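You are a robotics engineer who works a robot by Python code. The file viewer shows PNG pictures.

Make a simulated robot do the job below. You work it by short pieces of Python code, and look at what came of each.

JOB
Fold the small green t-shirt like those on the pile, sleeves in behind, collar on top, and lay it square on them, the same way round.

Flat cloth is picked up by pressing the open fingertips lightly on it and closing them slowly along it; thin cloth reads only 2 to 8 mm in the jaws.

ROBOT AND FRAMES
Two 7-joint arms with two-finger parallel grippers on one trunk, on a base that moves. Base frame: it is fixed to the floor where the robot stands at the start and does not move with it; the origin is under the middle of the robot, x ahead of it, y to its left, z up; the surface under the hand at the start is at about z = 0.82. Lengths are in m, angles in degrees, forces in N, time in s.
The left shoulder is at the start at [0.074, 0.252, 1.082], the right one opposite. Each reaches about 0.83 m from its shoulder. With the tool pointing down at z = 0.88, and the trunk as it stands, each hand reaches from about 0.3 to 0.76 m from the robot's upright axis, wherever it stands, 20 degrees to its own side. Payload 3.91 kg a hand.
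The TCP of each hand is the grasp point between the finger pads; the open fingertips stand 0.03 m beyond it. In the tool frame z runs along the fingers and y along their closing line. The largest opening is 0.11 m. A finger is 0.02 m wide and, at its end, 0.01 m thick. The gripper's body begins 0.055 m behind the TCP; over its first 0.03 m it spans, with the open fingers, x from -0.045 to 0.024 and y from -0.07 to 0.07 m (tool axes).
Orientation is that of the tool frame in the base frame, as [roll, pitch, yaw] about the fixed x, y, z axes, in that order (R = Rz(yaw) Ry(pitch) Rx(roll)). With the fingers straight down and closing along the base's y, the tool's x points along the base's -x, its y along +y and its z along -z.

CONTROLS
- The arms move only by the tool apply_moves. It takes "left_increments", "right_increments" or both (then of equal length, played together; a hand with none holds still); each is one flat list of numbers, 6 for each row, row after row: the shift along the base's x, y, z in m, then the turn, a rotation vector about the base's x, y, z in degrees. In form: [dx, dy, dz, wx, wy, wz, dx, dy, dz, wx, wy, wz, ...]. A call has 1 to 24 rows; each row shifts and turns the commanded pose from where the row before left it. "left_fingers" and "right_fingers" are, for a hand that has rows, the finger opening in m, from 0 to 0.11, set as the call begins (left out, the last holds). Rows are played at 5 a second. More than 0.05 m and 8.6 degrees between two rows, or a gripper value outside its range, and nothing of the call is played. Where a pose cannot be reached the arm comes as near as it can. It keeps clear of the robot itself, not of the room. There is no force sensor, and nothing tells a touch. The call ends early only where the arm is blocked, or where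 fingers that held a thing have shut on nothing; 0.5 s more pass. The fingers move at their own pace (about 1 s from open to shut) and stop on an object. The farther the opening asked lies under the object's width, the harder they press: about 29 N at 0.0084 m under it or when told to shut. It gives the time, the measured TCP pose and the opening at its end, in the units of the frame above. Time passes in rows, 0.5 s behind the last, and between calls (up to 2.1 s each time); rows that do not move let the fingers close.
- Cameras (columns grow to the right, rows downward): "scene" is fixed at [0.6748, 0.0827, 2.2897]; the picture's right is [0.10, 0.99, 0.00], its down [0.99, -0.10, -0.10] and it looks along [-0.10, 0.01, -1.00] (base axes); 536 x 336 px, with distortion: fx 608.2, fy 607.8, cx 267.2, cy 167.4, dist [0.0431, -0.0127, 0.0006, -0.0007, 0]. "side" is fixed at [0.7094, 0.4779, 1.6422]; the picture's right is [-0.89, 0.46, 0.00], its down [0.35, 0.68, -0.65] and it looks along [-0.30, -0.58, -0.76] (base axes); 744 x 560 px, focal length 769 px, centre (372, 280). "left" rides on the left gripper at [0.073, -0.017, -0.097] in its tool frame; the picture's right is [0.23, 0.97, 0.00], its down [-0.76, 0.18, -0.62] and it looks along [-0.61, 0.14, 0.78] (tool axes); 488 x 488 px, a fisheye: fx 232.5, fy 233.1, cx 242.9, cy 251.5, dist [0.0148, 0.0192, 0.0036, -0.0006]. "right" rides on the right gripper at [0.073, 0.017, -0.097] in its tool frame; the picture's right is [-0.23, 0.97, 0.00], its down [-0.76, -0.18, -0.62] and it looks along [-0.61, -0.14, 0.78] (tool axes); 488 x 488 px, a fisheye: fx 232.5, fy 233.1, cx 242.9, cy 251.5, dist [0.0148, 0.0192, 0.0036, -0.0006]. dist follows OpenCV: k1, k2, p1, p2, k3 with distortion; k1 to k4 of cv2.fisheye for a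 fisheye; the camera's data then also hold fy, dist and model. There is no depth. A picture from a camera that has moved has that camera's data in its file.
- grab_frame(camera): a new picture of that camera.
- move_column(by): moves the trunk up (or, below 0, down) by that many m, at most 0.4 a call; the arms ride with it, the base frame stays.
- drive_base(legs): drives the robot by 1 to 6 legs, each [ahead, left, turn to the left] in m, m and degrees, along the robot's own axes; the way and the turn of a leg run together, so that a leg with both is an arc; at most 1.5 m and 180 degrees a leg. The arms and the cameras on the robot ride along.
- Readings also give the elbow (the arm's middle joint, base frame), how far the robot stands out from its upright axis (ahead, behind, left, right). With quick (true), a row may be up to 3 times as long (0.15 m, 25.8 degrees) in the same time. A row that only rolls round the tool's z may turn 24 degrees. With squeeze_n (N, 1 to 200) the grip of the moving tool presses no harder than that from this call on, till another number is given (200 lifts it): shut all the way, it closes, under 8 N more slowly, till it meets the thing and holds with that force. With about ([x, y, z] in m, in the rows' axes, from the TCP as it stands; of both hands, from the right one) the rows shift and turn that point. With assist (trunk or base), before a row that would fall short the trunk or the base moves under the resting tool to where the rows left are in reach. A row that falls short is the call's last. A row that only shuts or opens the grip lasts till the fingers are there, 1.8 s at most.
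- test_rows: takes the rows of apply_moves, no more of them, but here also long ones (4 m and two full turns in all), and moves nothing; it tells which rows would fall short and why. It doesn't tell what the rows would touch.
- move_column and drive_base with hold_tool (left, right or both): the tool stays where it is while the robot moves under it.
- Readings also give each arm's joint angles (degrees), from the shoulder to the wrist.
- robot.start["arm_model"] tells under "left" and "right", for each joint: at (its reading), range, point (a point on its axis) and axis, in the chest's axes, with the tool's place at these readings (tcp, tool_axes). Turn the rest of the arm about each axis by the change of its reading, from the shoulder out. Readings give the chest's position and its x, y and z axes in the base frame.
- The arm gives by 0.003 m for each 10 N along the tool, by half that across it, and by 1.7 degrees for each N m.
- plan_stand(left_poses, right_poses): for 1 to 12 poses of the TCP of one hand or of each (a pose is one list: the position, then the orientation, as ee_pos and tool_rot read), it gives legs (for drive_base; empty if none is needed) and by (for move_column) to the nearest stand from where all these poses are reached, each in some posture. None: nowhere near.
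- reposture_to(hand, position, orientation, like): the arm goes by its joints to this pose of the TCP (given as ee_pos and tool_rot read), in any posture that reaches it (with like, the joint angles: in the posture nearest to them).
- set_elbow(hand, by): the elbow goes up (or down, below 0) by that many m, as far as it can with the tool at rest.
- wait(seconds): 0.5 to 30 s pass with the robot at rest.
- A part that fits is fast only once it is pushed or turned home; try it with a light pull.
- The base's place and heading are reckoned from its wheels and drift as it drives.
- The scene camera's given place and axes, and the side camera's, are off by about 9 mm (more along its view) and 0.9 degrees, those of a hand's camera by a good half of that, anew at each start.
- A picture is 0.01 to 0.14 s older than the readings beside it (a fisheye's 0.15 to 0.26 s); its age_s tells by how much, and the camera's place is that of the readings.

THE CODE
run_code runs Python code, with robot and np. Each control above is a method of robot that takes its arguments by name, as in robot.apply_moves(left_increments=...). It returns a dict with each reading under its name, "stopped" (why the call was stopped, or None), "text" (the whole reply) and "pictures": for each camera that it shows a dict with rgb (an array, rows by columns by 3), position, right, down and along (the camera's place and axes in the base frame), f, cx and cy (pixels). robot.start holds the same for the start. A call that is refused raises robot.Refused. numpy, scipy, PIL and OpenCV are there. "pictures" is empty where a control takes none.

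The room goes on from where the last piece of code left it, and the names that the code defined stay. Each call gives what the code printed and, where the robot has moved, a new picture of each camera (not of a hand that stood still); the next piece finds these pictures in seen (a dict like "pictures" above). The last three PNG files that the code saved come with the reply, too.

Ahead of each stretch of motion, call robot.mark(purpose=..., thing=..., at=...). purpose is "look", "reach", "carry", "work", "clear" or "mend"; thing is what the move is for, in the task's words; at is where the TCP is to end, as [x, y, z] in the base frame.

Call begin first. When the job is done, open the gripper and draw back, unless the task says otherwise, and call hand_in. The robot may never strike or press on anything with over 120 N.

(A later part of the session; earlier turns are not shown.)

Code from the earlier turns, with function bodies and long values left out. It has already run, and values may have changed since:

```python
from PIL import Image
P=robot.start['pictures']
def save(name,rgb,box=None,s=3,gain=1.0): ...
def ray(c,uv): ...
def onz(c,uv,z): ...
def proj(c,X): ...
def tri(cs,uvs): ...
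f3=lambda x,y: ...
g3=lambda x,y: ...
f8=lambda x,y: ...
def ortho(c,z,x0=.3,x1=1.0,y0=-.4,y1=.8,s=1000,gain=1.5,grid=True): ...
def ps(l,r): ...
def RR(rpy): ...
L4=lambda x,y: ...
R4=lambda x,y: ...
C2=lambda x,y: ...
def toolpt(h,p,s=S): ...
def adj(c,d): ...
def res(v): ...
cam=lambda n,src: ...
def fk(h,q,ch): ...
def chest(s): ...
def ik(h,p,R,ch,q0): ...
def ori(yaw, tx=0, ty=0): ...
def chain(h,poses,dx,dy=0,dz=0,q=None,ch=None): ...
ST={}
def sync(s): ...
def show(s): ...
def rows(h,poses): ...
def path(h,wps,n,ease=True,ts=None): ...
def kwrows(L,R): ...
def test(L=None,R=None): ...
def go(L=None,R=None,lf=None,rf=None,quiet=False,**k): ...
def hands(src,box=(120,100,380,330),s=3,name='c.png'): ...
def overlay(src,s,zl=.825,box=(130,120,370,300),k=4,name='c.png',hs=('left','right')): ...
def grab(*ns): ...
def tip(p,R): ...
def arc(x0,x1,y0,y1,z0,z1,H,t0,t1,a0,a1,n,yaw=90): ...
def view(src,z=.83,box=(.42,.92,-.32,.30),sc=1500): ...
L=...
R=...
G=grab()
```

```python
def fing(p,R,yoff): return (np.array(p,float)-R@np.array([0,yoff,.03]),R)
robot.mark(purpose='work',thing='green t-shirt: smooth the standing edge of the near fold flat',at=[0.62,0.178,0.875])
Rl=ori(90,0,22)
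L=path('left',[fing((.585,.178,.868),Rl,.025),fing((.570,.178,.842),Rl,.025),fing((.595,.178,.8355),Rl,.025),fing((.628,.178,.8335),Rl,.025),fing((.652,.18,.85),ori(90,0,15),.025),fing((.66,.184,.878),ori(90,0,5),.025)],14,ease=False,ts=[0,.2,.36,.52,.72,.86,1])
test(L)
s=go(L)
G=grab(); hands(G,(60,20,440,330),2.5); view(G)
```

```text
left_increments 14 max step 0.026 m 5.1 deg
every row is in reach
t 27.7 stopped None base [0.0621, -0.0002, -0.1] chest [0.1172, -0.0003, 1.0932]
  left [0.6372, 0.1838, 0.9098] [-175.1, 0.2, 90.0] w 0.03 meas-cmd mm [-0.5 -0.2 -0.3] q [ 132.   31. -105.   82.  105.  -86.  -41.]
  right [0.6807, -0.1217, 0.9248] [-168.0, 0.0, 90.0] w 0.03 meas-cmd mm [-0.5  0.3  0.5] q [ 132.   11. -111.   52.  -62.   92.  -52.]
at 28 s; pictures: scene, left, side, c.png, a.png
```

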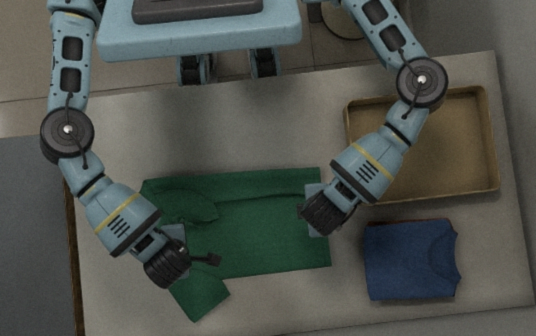

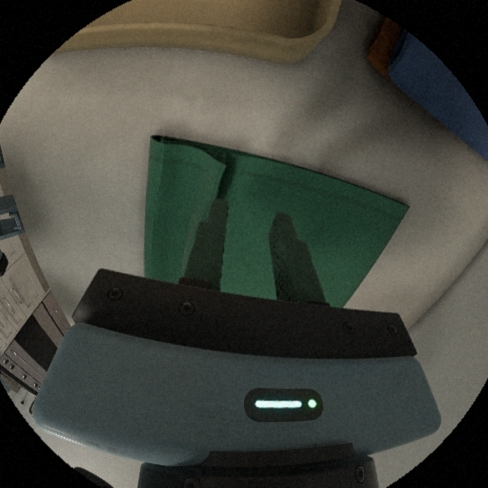

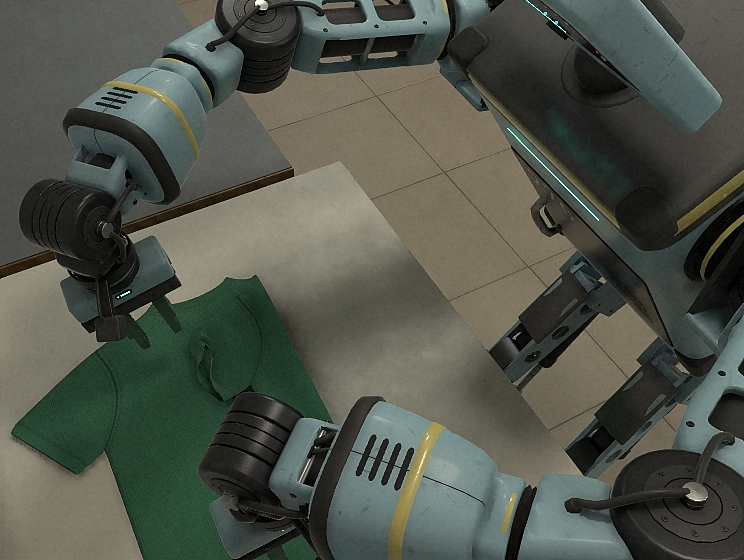

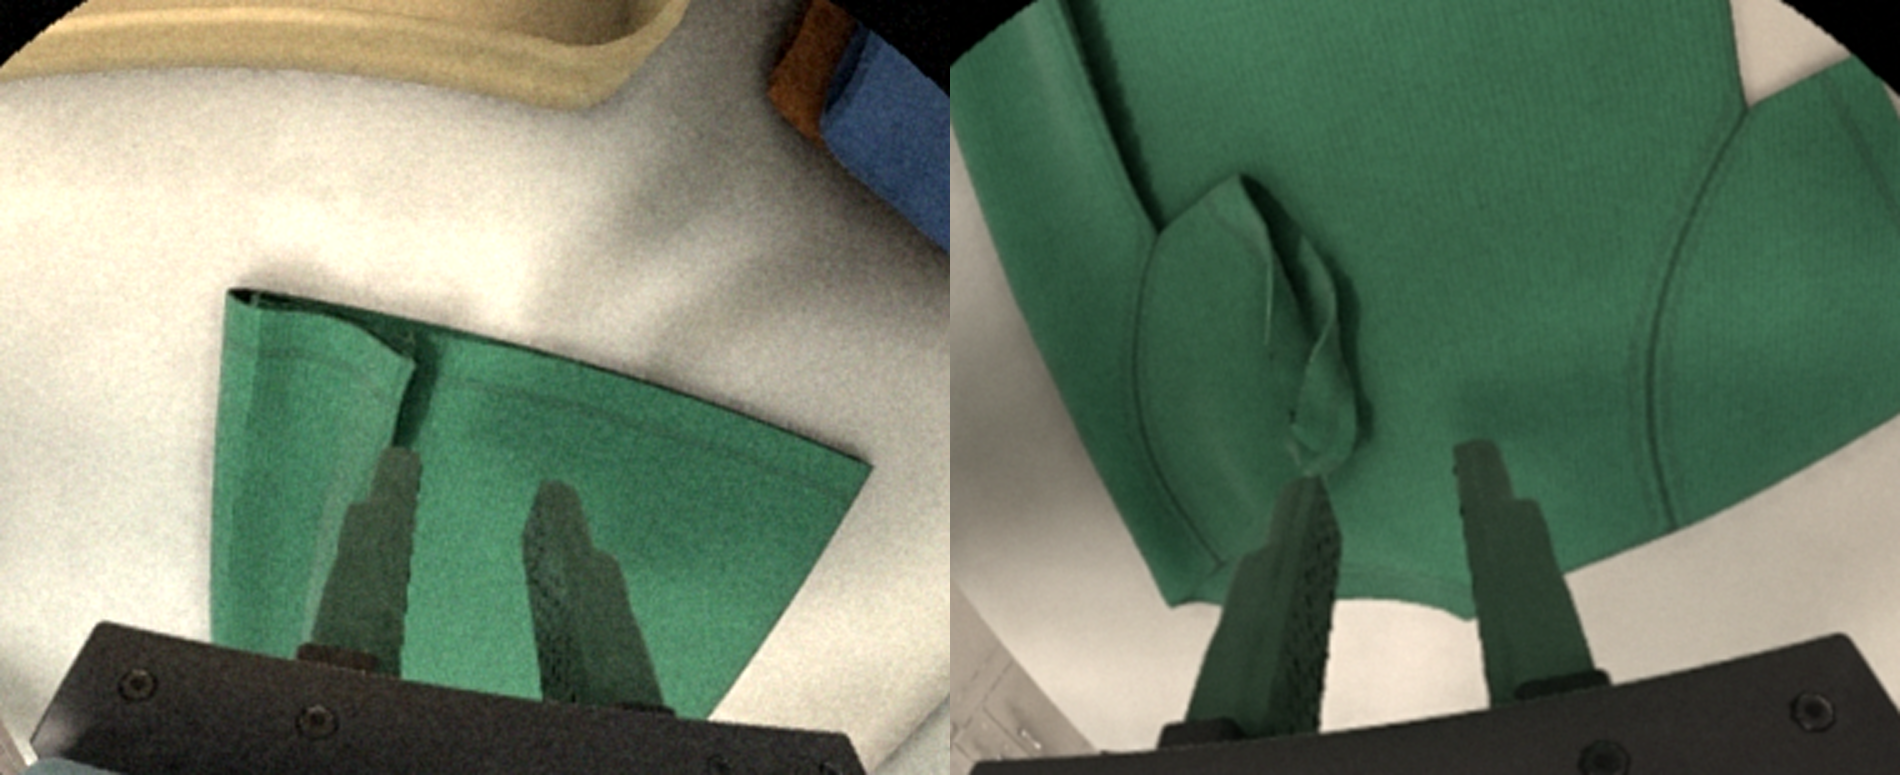

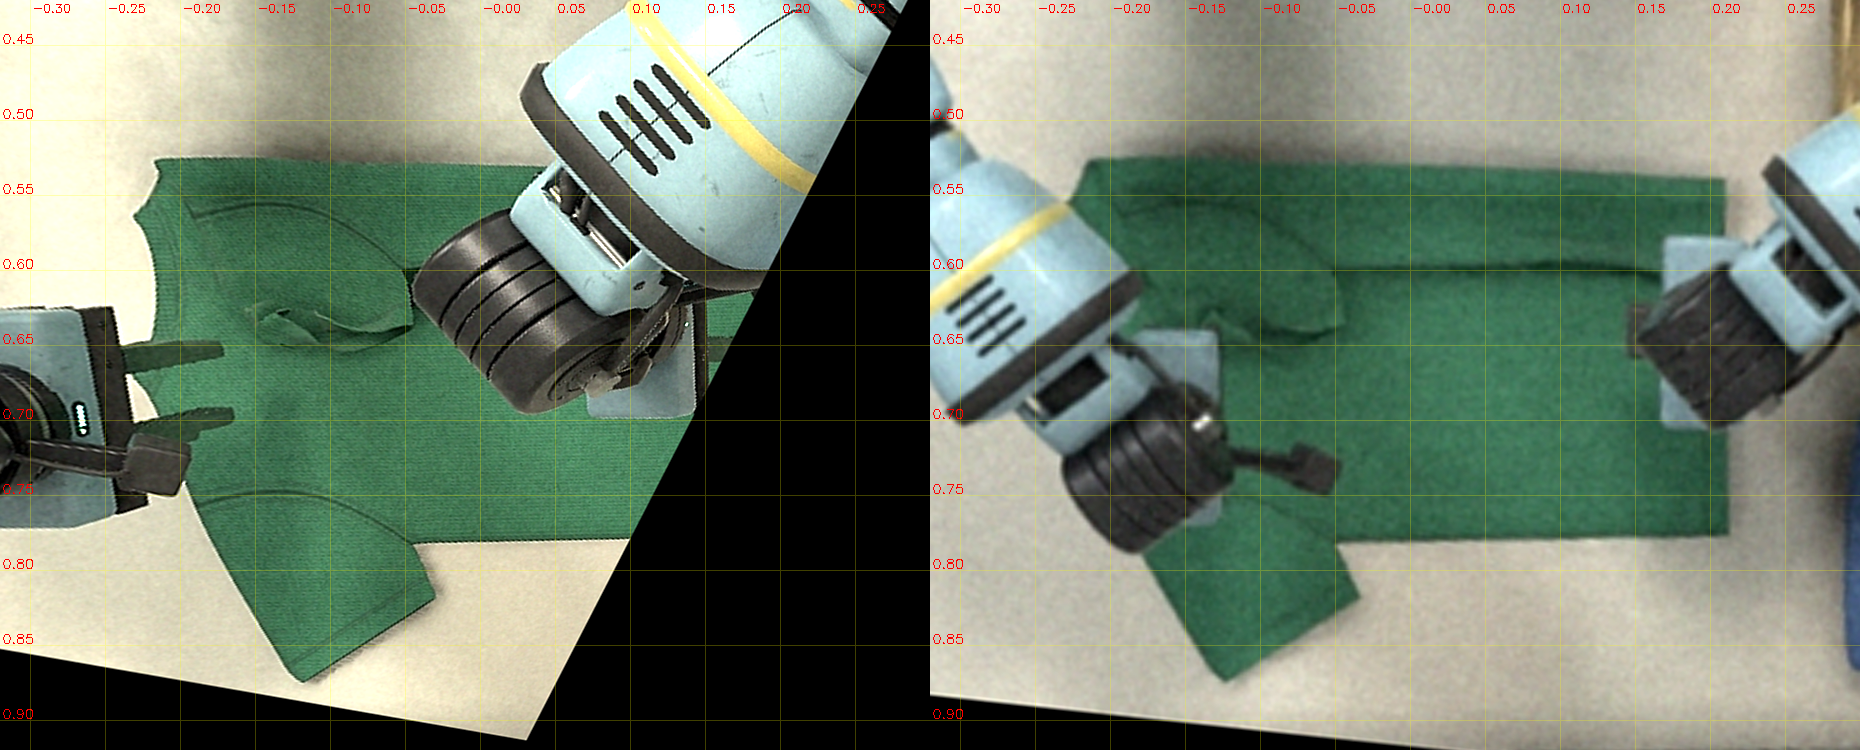

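```python
box=(-.6,.8,-.7,1.0)
Image.fromarray(np.hstack([ortho(cam('left',P),0,*box,s=550,gain=2,grid=False),ortho(cam('scene',G),0,*box,s=550,gain=2,grid=False)])).save('a.png')
save('b.png',P['left']['rgb'],(130,0,470,160),5,2)
save('c.png',G['scene']['rgb'],(150,0,450,110),5,2)
for z in (0,.3): print(z,onz(cam('left',P),[(322,48),(340,62),(360,58),(352,20),(385,58),(408,40)],z))
for z in (0,.3): print(z,onz(cam('scene',G),[(322,10),(345,38),(372,25),(312,12)],z))
print(onz(cam('left',P),[(355,140),(380,65),(210,48),(265,57),(185,42)],0))
```

```text
0 [[-0.0503  0.3902  0.    ]
 [-0.0182  0.4956  0.    ]
 [-0.0813  0.587   0.    ]
 [-0.2472  0.489   0.    ]
 [-0.1443  0.7156  0.    ]
 [-0.3005  0.8071  0.    ]]
0.3 [[ 0.0302  0.3168  0.3   ]
 [ 0.0543  0.3961  0.3   ]
 [ 0.0069  0.4649  0.3   ]
 [-0.1179  0.3911  0.3   ]
 [-0.0405  0.5616  0.3   ]
 [-0.1581  0.6305  0.3   ]]
0 [[-0.1421  0.3623  0.    ]
 [-0.0223  0.438   0.    ]
 [-0.062   0.5473  0.    ]
 [-0.1384  0.323   0.    ]]
0.3 [[-0.0354  0.3256  0.3   ]
 [ 0.0688  0.3914  0.3   ]
 [ 0.0342  0.4863  0.3   ]
 [-0.0321  0.2914  0.3   ]]
[[ 0.3338  0.7186  0.    ]
 [-0.0968  0.702   0.    ]
 [ 0.0911 -0.112   0.    ]
 [ 0.0798  0.1452  0.    ]
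 [ 0.0779 -0.2344  0.    ]]
at 28 s; pictures: a.png, b.png, c.png
```

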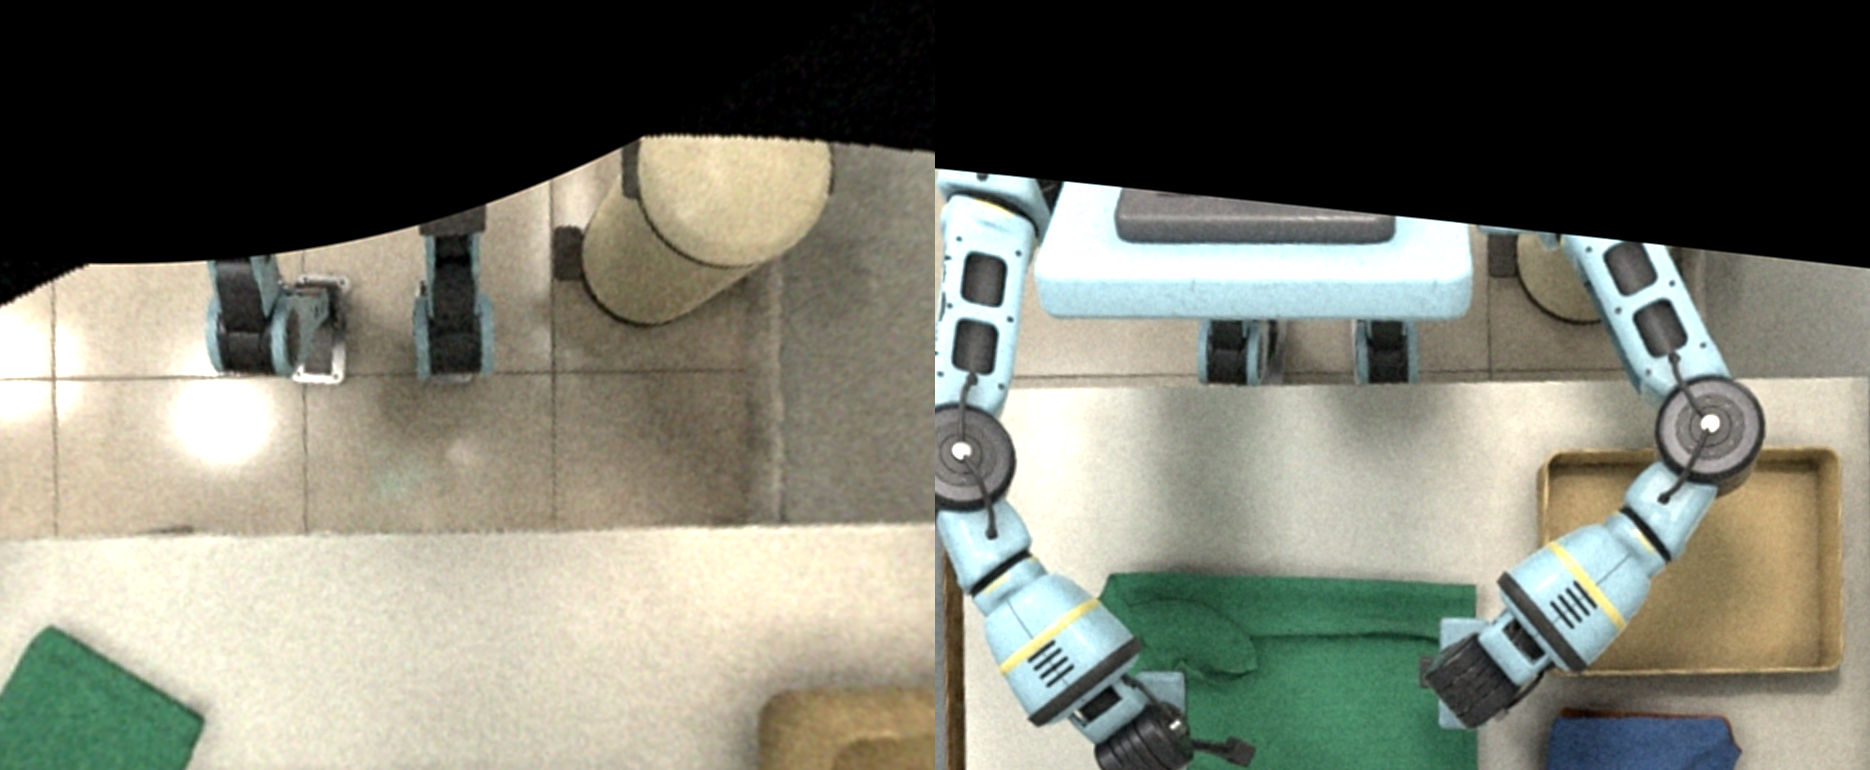

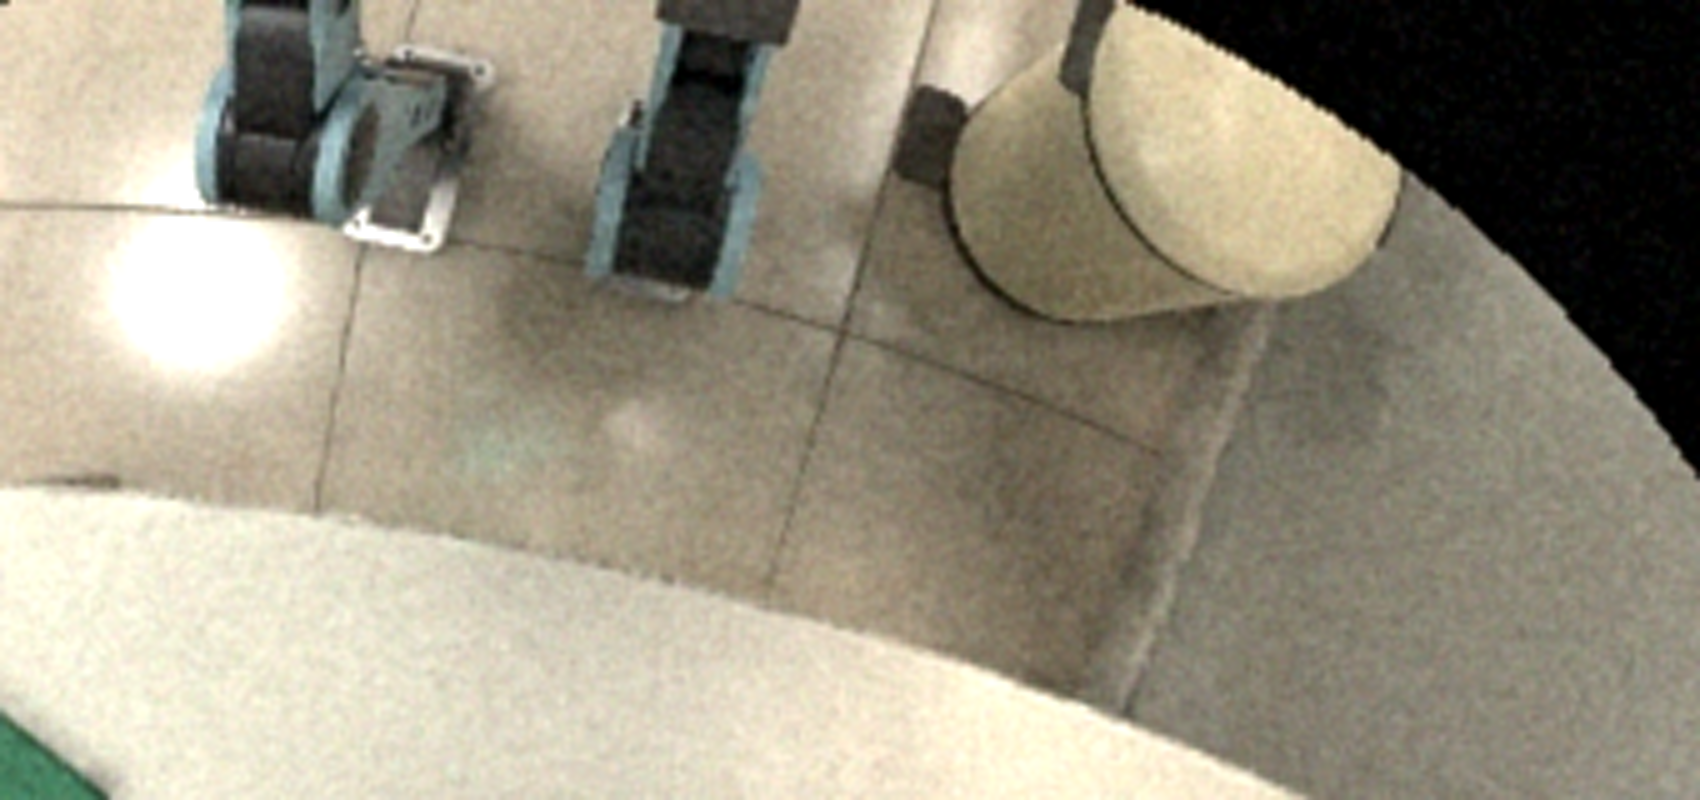

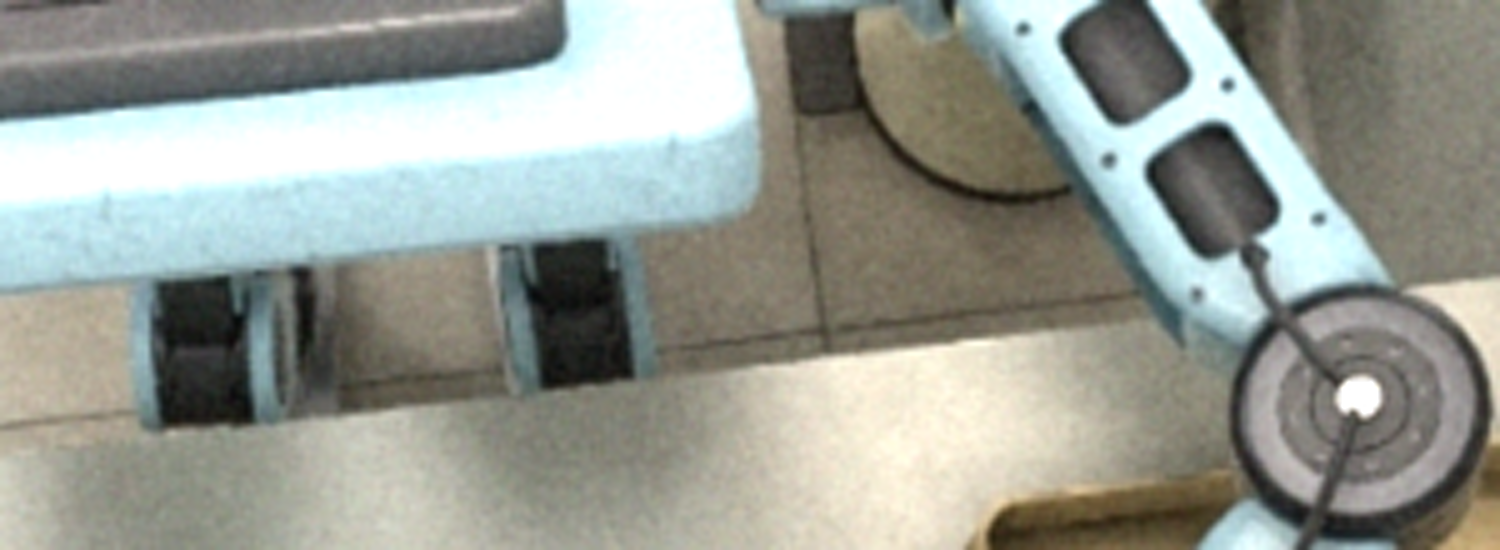

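```python
s=ST['s']
for dx in (.17,.185):
    print(dx)
    chain('right',[((.848,-.112,.854),ori(90)),tip((.70,-.112,.915),ori(90,0,-15)),tip((.60,-.112,.845),ori(90,0,-25)),tip((.60,-.112,.845),ori(90,0,-35)),tip((.60,-.112,.845),ori(90,0,-45)),tip((.56,-.112,.89),ori(90,0,-15))],dx,q=np.array(s['right_joint angles']))
    chain('left',[((.76,.186,.854),ori(90)),tip((.66,.186,.84),ori(90,0,-45)),tip((.66,.186,.84),ori(90,0,-60)),tip((.61,.186,.87),ori(90,0,-40))],dx,q=np.array(s['left_joint angles']))
print(onz(cam('left',G),(409,206),.825),onz(cam('right',G),(479,160),.825), onz(cam('side',G),(11,433),.825))
```

```text
0.17
   right [ 0.848 -0.112  0.854] err 0.0 [ 125.    5. -114.   40.  -69.   78.  -57.] elbow [ 0.58 -0.25  1.09]
   right [ 0.692 -0.112  0.944] err 0.0 [ 144.   29. -110.  108.  -88.   72.  -13.] elbow [ 0.53 -0.39  1.19]
   right [ 0.587 -0.112  0.872] err 0.0 [ 137.   31. -114.  135. -117.   76.   19.] elbow [ 0.54 -0.4   1.15]
   right [ 0.583 -0.112  0.87 ] err 0.0 [ 135.   29. -116.  140. -130.   83.   28.] elbow [ 0.54 -0.39  1.14]
   right [ 0.579 -0.112  0.866] err 7.2 [ 111.   32. -101.  142. -149.  104.   18.] elbow [ 0.54 -0.4   1.02]
   right [ 0.552 -0.112  0.919] err 0.0 [ 115.   34.  -80.  136. -103.  101.    9.] elbow [ 0.53 -0.42  1.06]
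   left [0.76  0.186 0.854] err 0.0 [ 128.   31. -107.   82.   98.  -77.  -40.] elbow [0.54 0.4  1.11]
   left [0.639 0.186 0.861] err 0.0 [ 116.   50. -104.  139.   29.  -84.    7.] elbow [0.48 0.49 1.05]
   left [0.634 0.186 0.855] err 0.0 [ 110.   49. -110.  141.    3.  -90.   13.] elbow [0.48 0.49 1.03]
   left [0.591 0.186 0.893] err 23.2 [  87.   45.  -64.  142.   38. -106.  -12.] elbow [0.46 0.47 0.95]
0.185
   right [ 0.848 -0.112  0.854] err 0.0 [ 127.    8. -114.   49.  -70.   77.  -52.] elbow [ 0.59 -0.27  1.1 ]
   right [ 0.692 -0.112  0.944] err 0.0 [ 145.   30. -110.  111.  -88.   72.  -10.] elbow [ 0.54 -0.39  1.2 ]
   right [ 0.587 -0.112  0.872] err 0.0 [ 137.   31. -114.  138. -117.   78.   22.] elbow [ 0.55 -0.4   1.15]
   right [ 0.583 -0.112  0.87 ] err 2.9 [ 127.   30. -109.  142. -131.   91.   26.] elbow [ 0.56 -0.4   1.1 ]
   right [ 0.579 -0.112  0.866] err 16.8 [ 108.   29.  -99.  142. -149.  108.   18.] elbow [ 0.55 -0.39  1.01]
   right [ 0.552 -0.112  0.919] err 0.0 [ 111.   33.  -76.  139. -104.  105.   11.] elbow [ 0.55 -0.41  1.04]
   left [0.76  0.186 0.854] err 0.0 [ 128.   32. -107.   87.   97.  -77.  -37.] elbow [0.55 0.41 1.11]
   left [0.639 0.186 0.861] err 0.0 [ 116.   50. -106.  141.   28.  -86.    9.] elbow [0.49 0.49 1.05]
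   left [0.634 0.186 0.855] err 8.4 [ 122.   43. -126.  142.    5.  -92.   26.] elbow [0.52 0.46 1.07]
   left [0.591 0.186 0.893] err 34.7 [ 100.   47.  -77.  142.   44. -102.   -3.] elbow [0.49 0.47 1.  ]
[[0.7846 0.2136 0.825 ]] [[ 0.879  -0.1179  0.825 ]] [[ 0.8754 -0.1214  0.825 ]]
at 28 s; pictures: none, as the robot has not moved
```

```python
robot.mark(purpose='reach',thing='green t-shirt, far sleeve tip and far hem corner',at=[0.85,-0.112,0.854])
s=robot.drive_base(legs=[[0.11,0,0]]); sync(s); show(s)
G=grab()
L=path('left',[((.761,.187,.874),ori(90))],6)
R=path('right',[((.838,-.114,.90),ori(90,0,2)),((.850,-.113,.874),ori(90))],6)
test(L,R)
```

```text
t 29.2 stopped None base [0.169, 0.0027, 0.2] chest [0.2277, 0.0003, 1.0929]
  left [0.747, 0.1854, 0.9098] [-175.0, 0.2, 90.1] w 0.03 meas-cmd mm [0. 0. 0.] q [ 132.   31. -105.   82.  105.  -86.  -41.]
  right [0.7913, -0.1203, 0.9244] [-168.0, 0.0, 90.1] w 0.03 meas-cmd mm [0. 0. 0.] q [ 132.   11. -111.   52.  -62.   92.  -52.]
left_increments 6 max step 0.008 m 1.0 deg
right_increments 6 max step 0.016 m 3.0 deg
every row is in reach
at 29 s; pictures: scene, right, left, side
```

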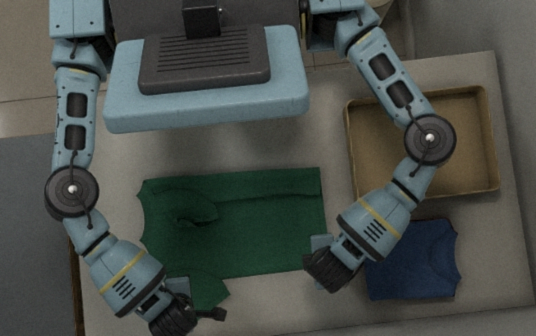

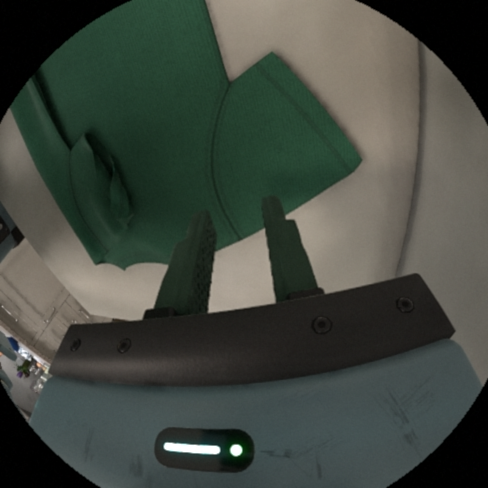

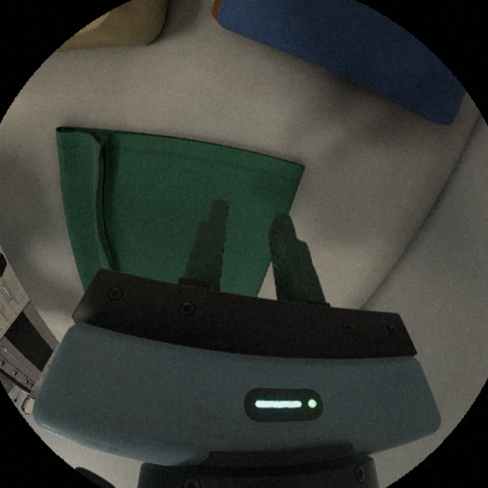

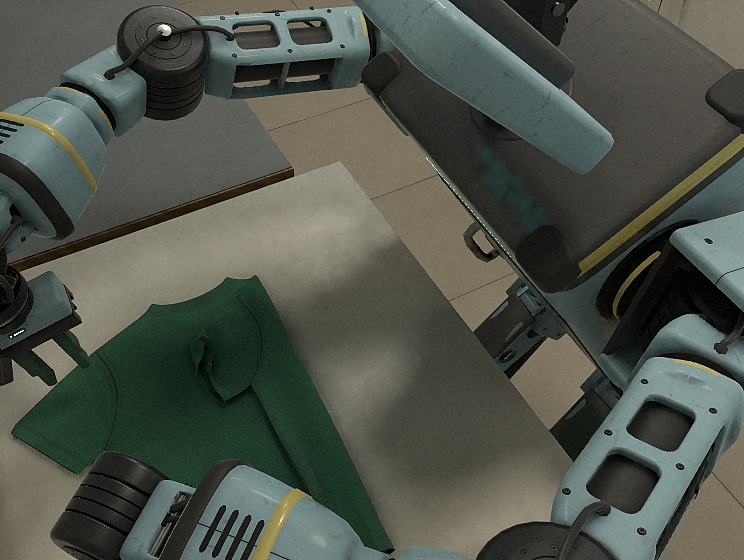

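```python
print(onz(cam('left',G),[(305,166),(56,127)],.826),onz(cam('right',G),[(361,162),(271,52),(230,82)],.828))
L=path('left',[((.7635,.189,.870),ori(90))],6)
R=path('right',[((.842,-.111,.895),ori(90,0,2)),((.852,-.110,.872),ori(90))],6)
s=go(L,R,lf=.032,rf=.032)
G=grab(); overlay(G,s)
```

```text
[[0.7806 0.2161 0.826 ]
 [0.5401 0.213  0.826 ]] [[ 0.8735 -0.117   0.828 ]
 [ 0.8175 -0.0273  0.828 ]
 [ 0.784  -0.0424  0.828 ]]
t 30.9 stopped None base [0.1694, 0.0027, 0.2] chest [0.2275, 0.0004, 1.0929]
  left [0.7639, 0.1893, 0.8706] [179.9, 0.2, 90.2] w 0.033 meas-cmd mm [0.4 0.3 0.6] q [ 128.   31. -106.   82.   98.  -79.  -41.]
  right [0.8518, -0.1102, 0.8726] [-179.8, 0.1, 89.8] w 0.033 meas-cmd mm [-0.2 -0.2  0.6] q [ 126.    4. -112.   38.  -70.   81.  -58.]
at 31 s; pictures: scene, right, left, side, c.png
```

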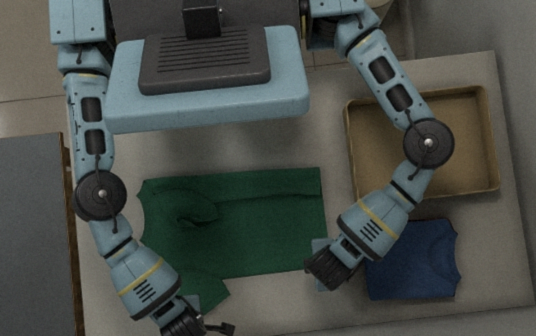

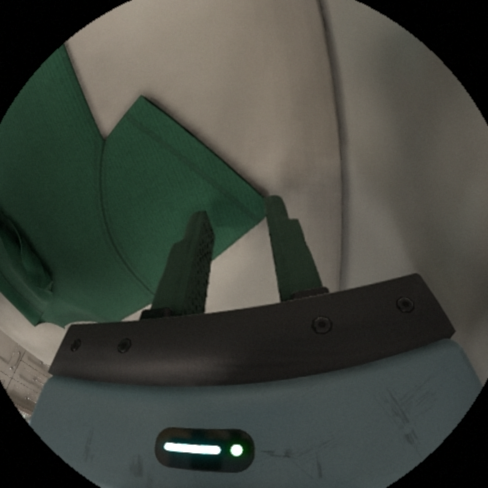

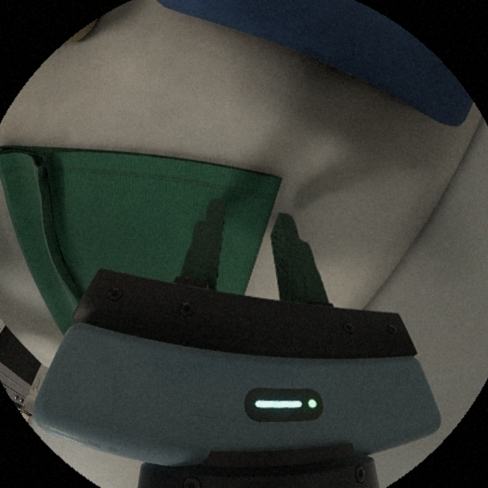

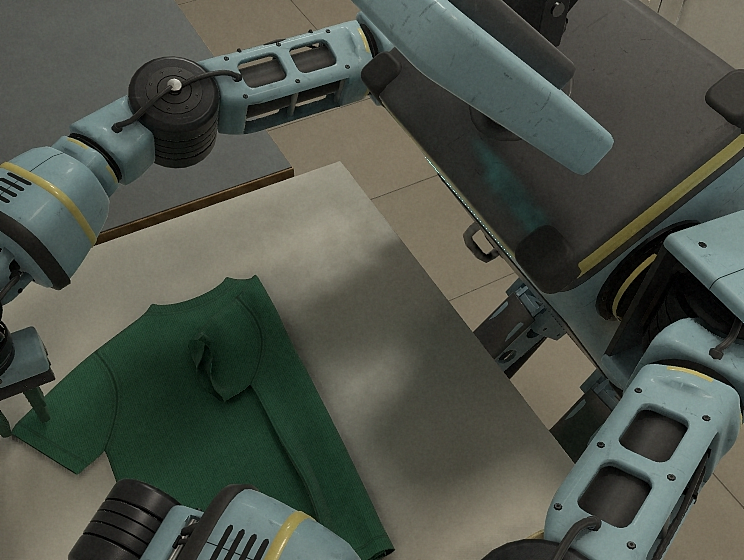

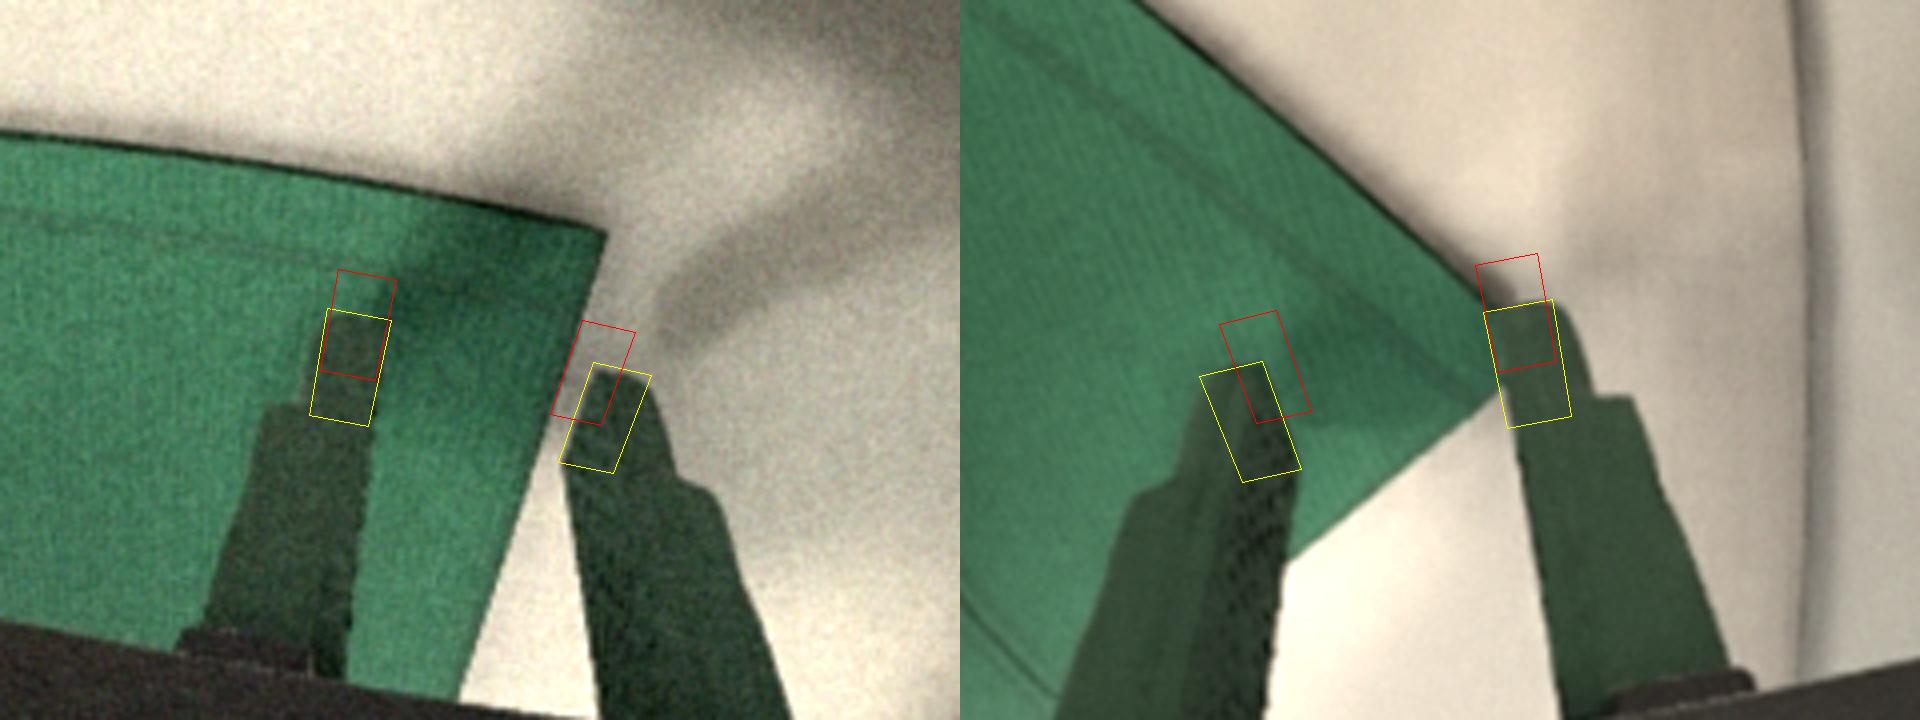

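```python
L=path('left',[((.7605,.189,.858),ori(90)),((.760,.189,.8522),ori(90))],4)
R=path('right',[((.8505,-.1115,.860),ori(90)),((.850,-.112,.8535),ori(90))],4)
s=go(L,R)
G=grab(); overlay(G,s)
```

```text
t 32.4 stopped None base [0.1694, 0.0027, 0.2] chest [0.2265, 0.0001, 1.0931]
  left [0.7598, 0.1893, 0.8553] [179.9, 0.2, 90.1] w 0.0298 meas-cmd mm [-0.2  0.3  3.1] q [ 127.   31. -106.   82.   97.  -78.  -40.]
  right [0.8498, -0.1125, 0.8566] [179.9, -0.1, 90.0] w 0.0301 meas-cmd mm [-0.2 -0.5  3.1] q [ 125.    5. -112.   40.  -70.   79.  -58.]
at 32 s; pictures: scene, right, left, side, c.png
```

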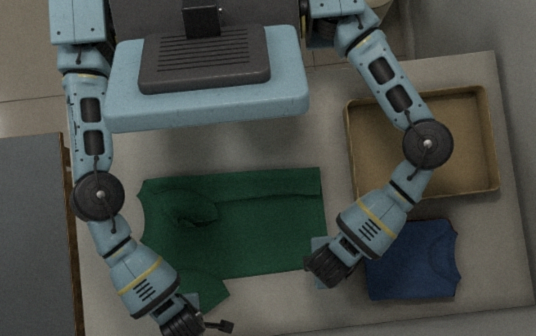

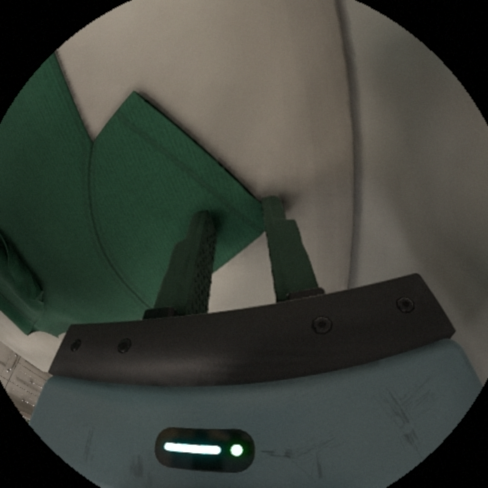

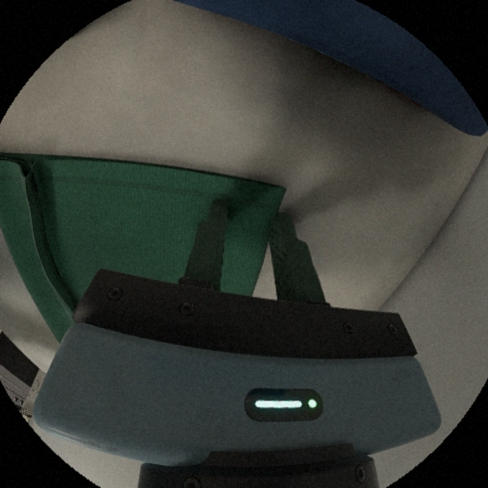

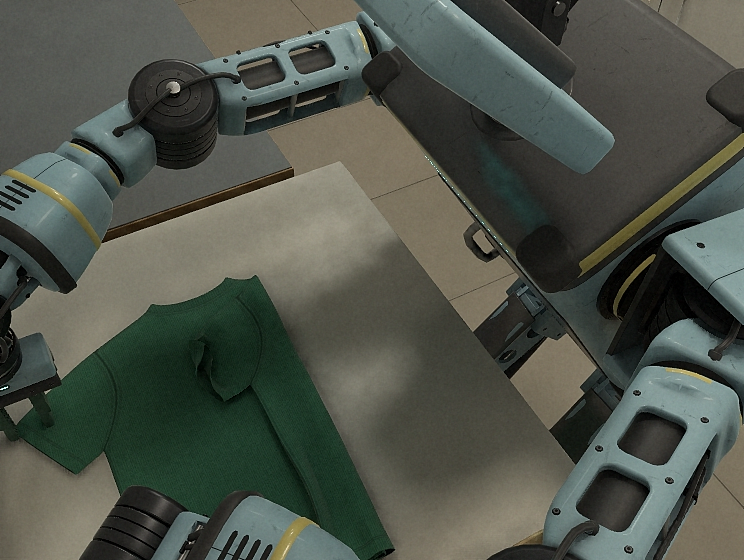

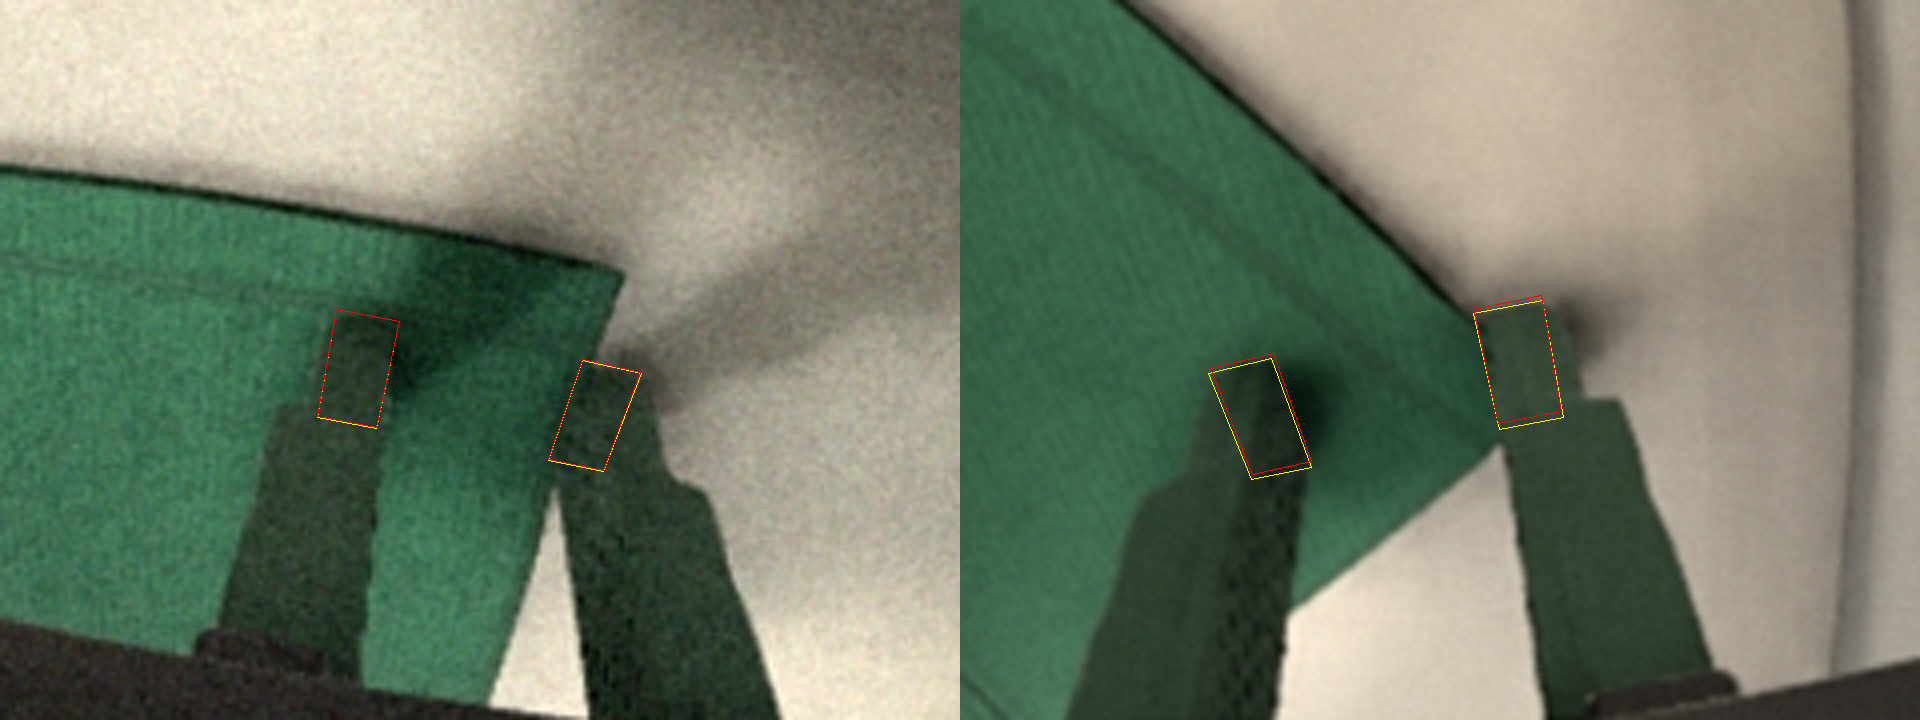

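```python
L=path('left',[((.7485,.189,.8530),ori(90))],4,ease=False)
R=path('right',[((.8385,-.112,.8542),ori(90))],4,ease=False)
L+=L[-1:]*2;R+=R[-1:]*2
s=go(L,R,lf=0,rf=0,squeeze_n=7)
G=grab(); hands(G,(130,100,370,320),4); view(G)
```

```text
t 34.4 stopped None base [0.1694, 0.0027, 0.2] chest [0.2264, -0.0001, 1.0937]
  left [0.7481, 0.1889, 0.8555] [179.8, 0.0, 90.0] w 0.0056 meas-cmd mm [-0.4 -0.1  2.5] q [ 128.   32. -108.   86.   97.  -77.  -38.]
  right [0.8374, -0.1118, 0.8569] [179.8, 0.1, 89.9] w 0.0024 meas-cmd mm [-1.1  0.2  2.7] q [ 126.    8. -113.   47.  -71.   78.  -53.]
at 34 s; pictures: scene, right, left, side, c.png, a.png
```

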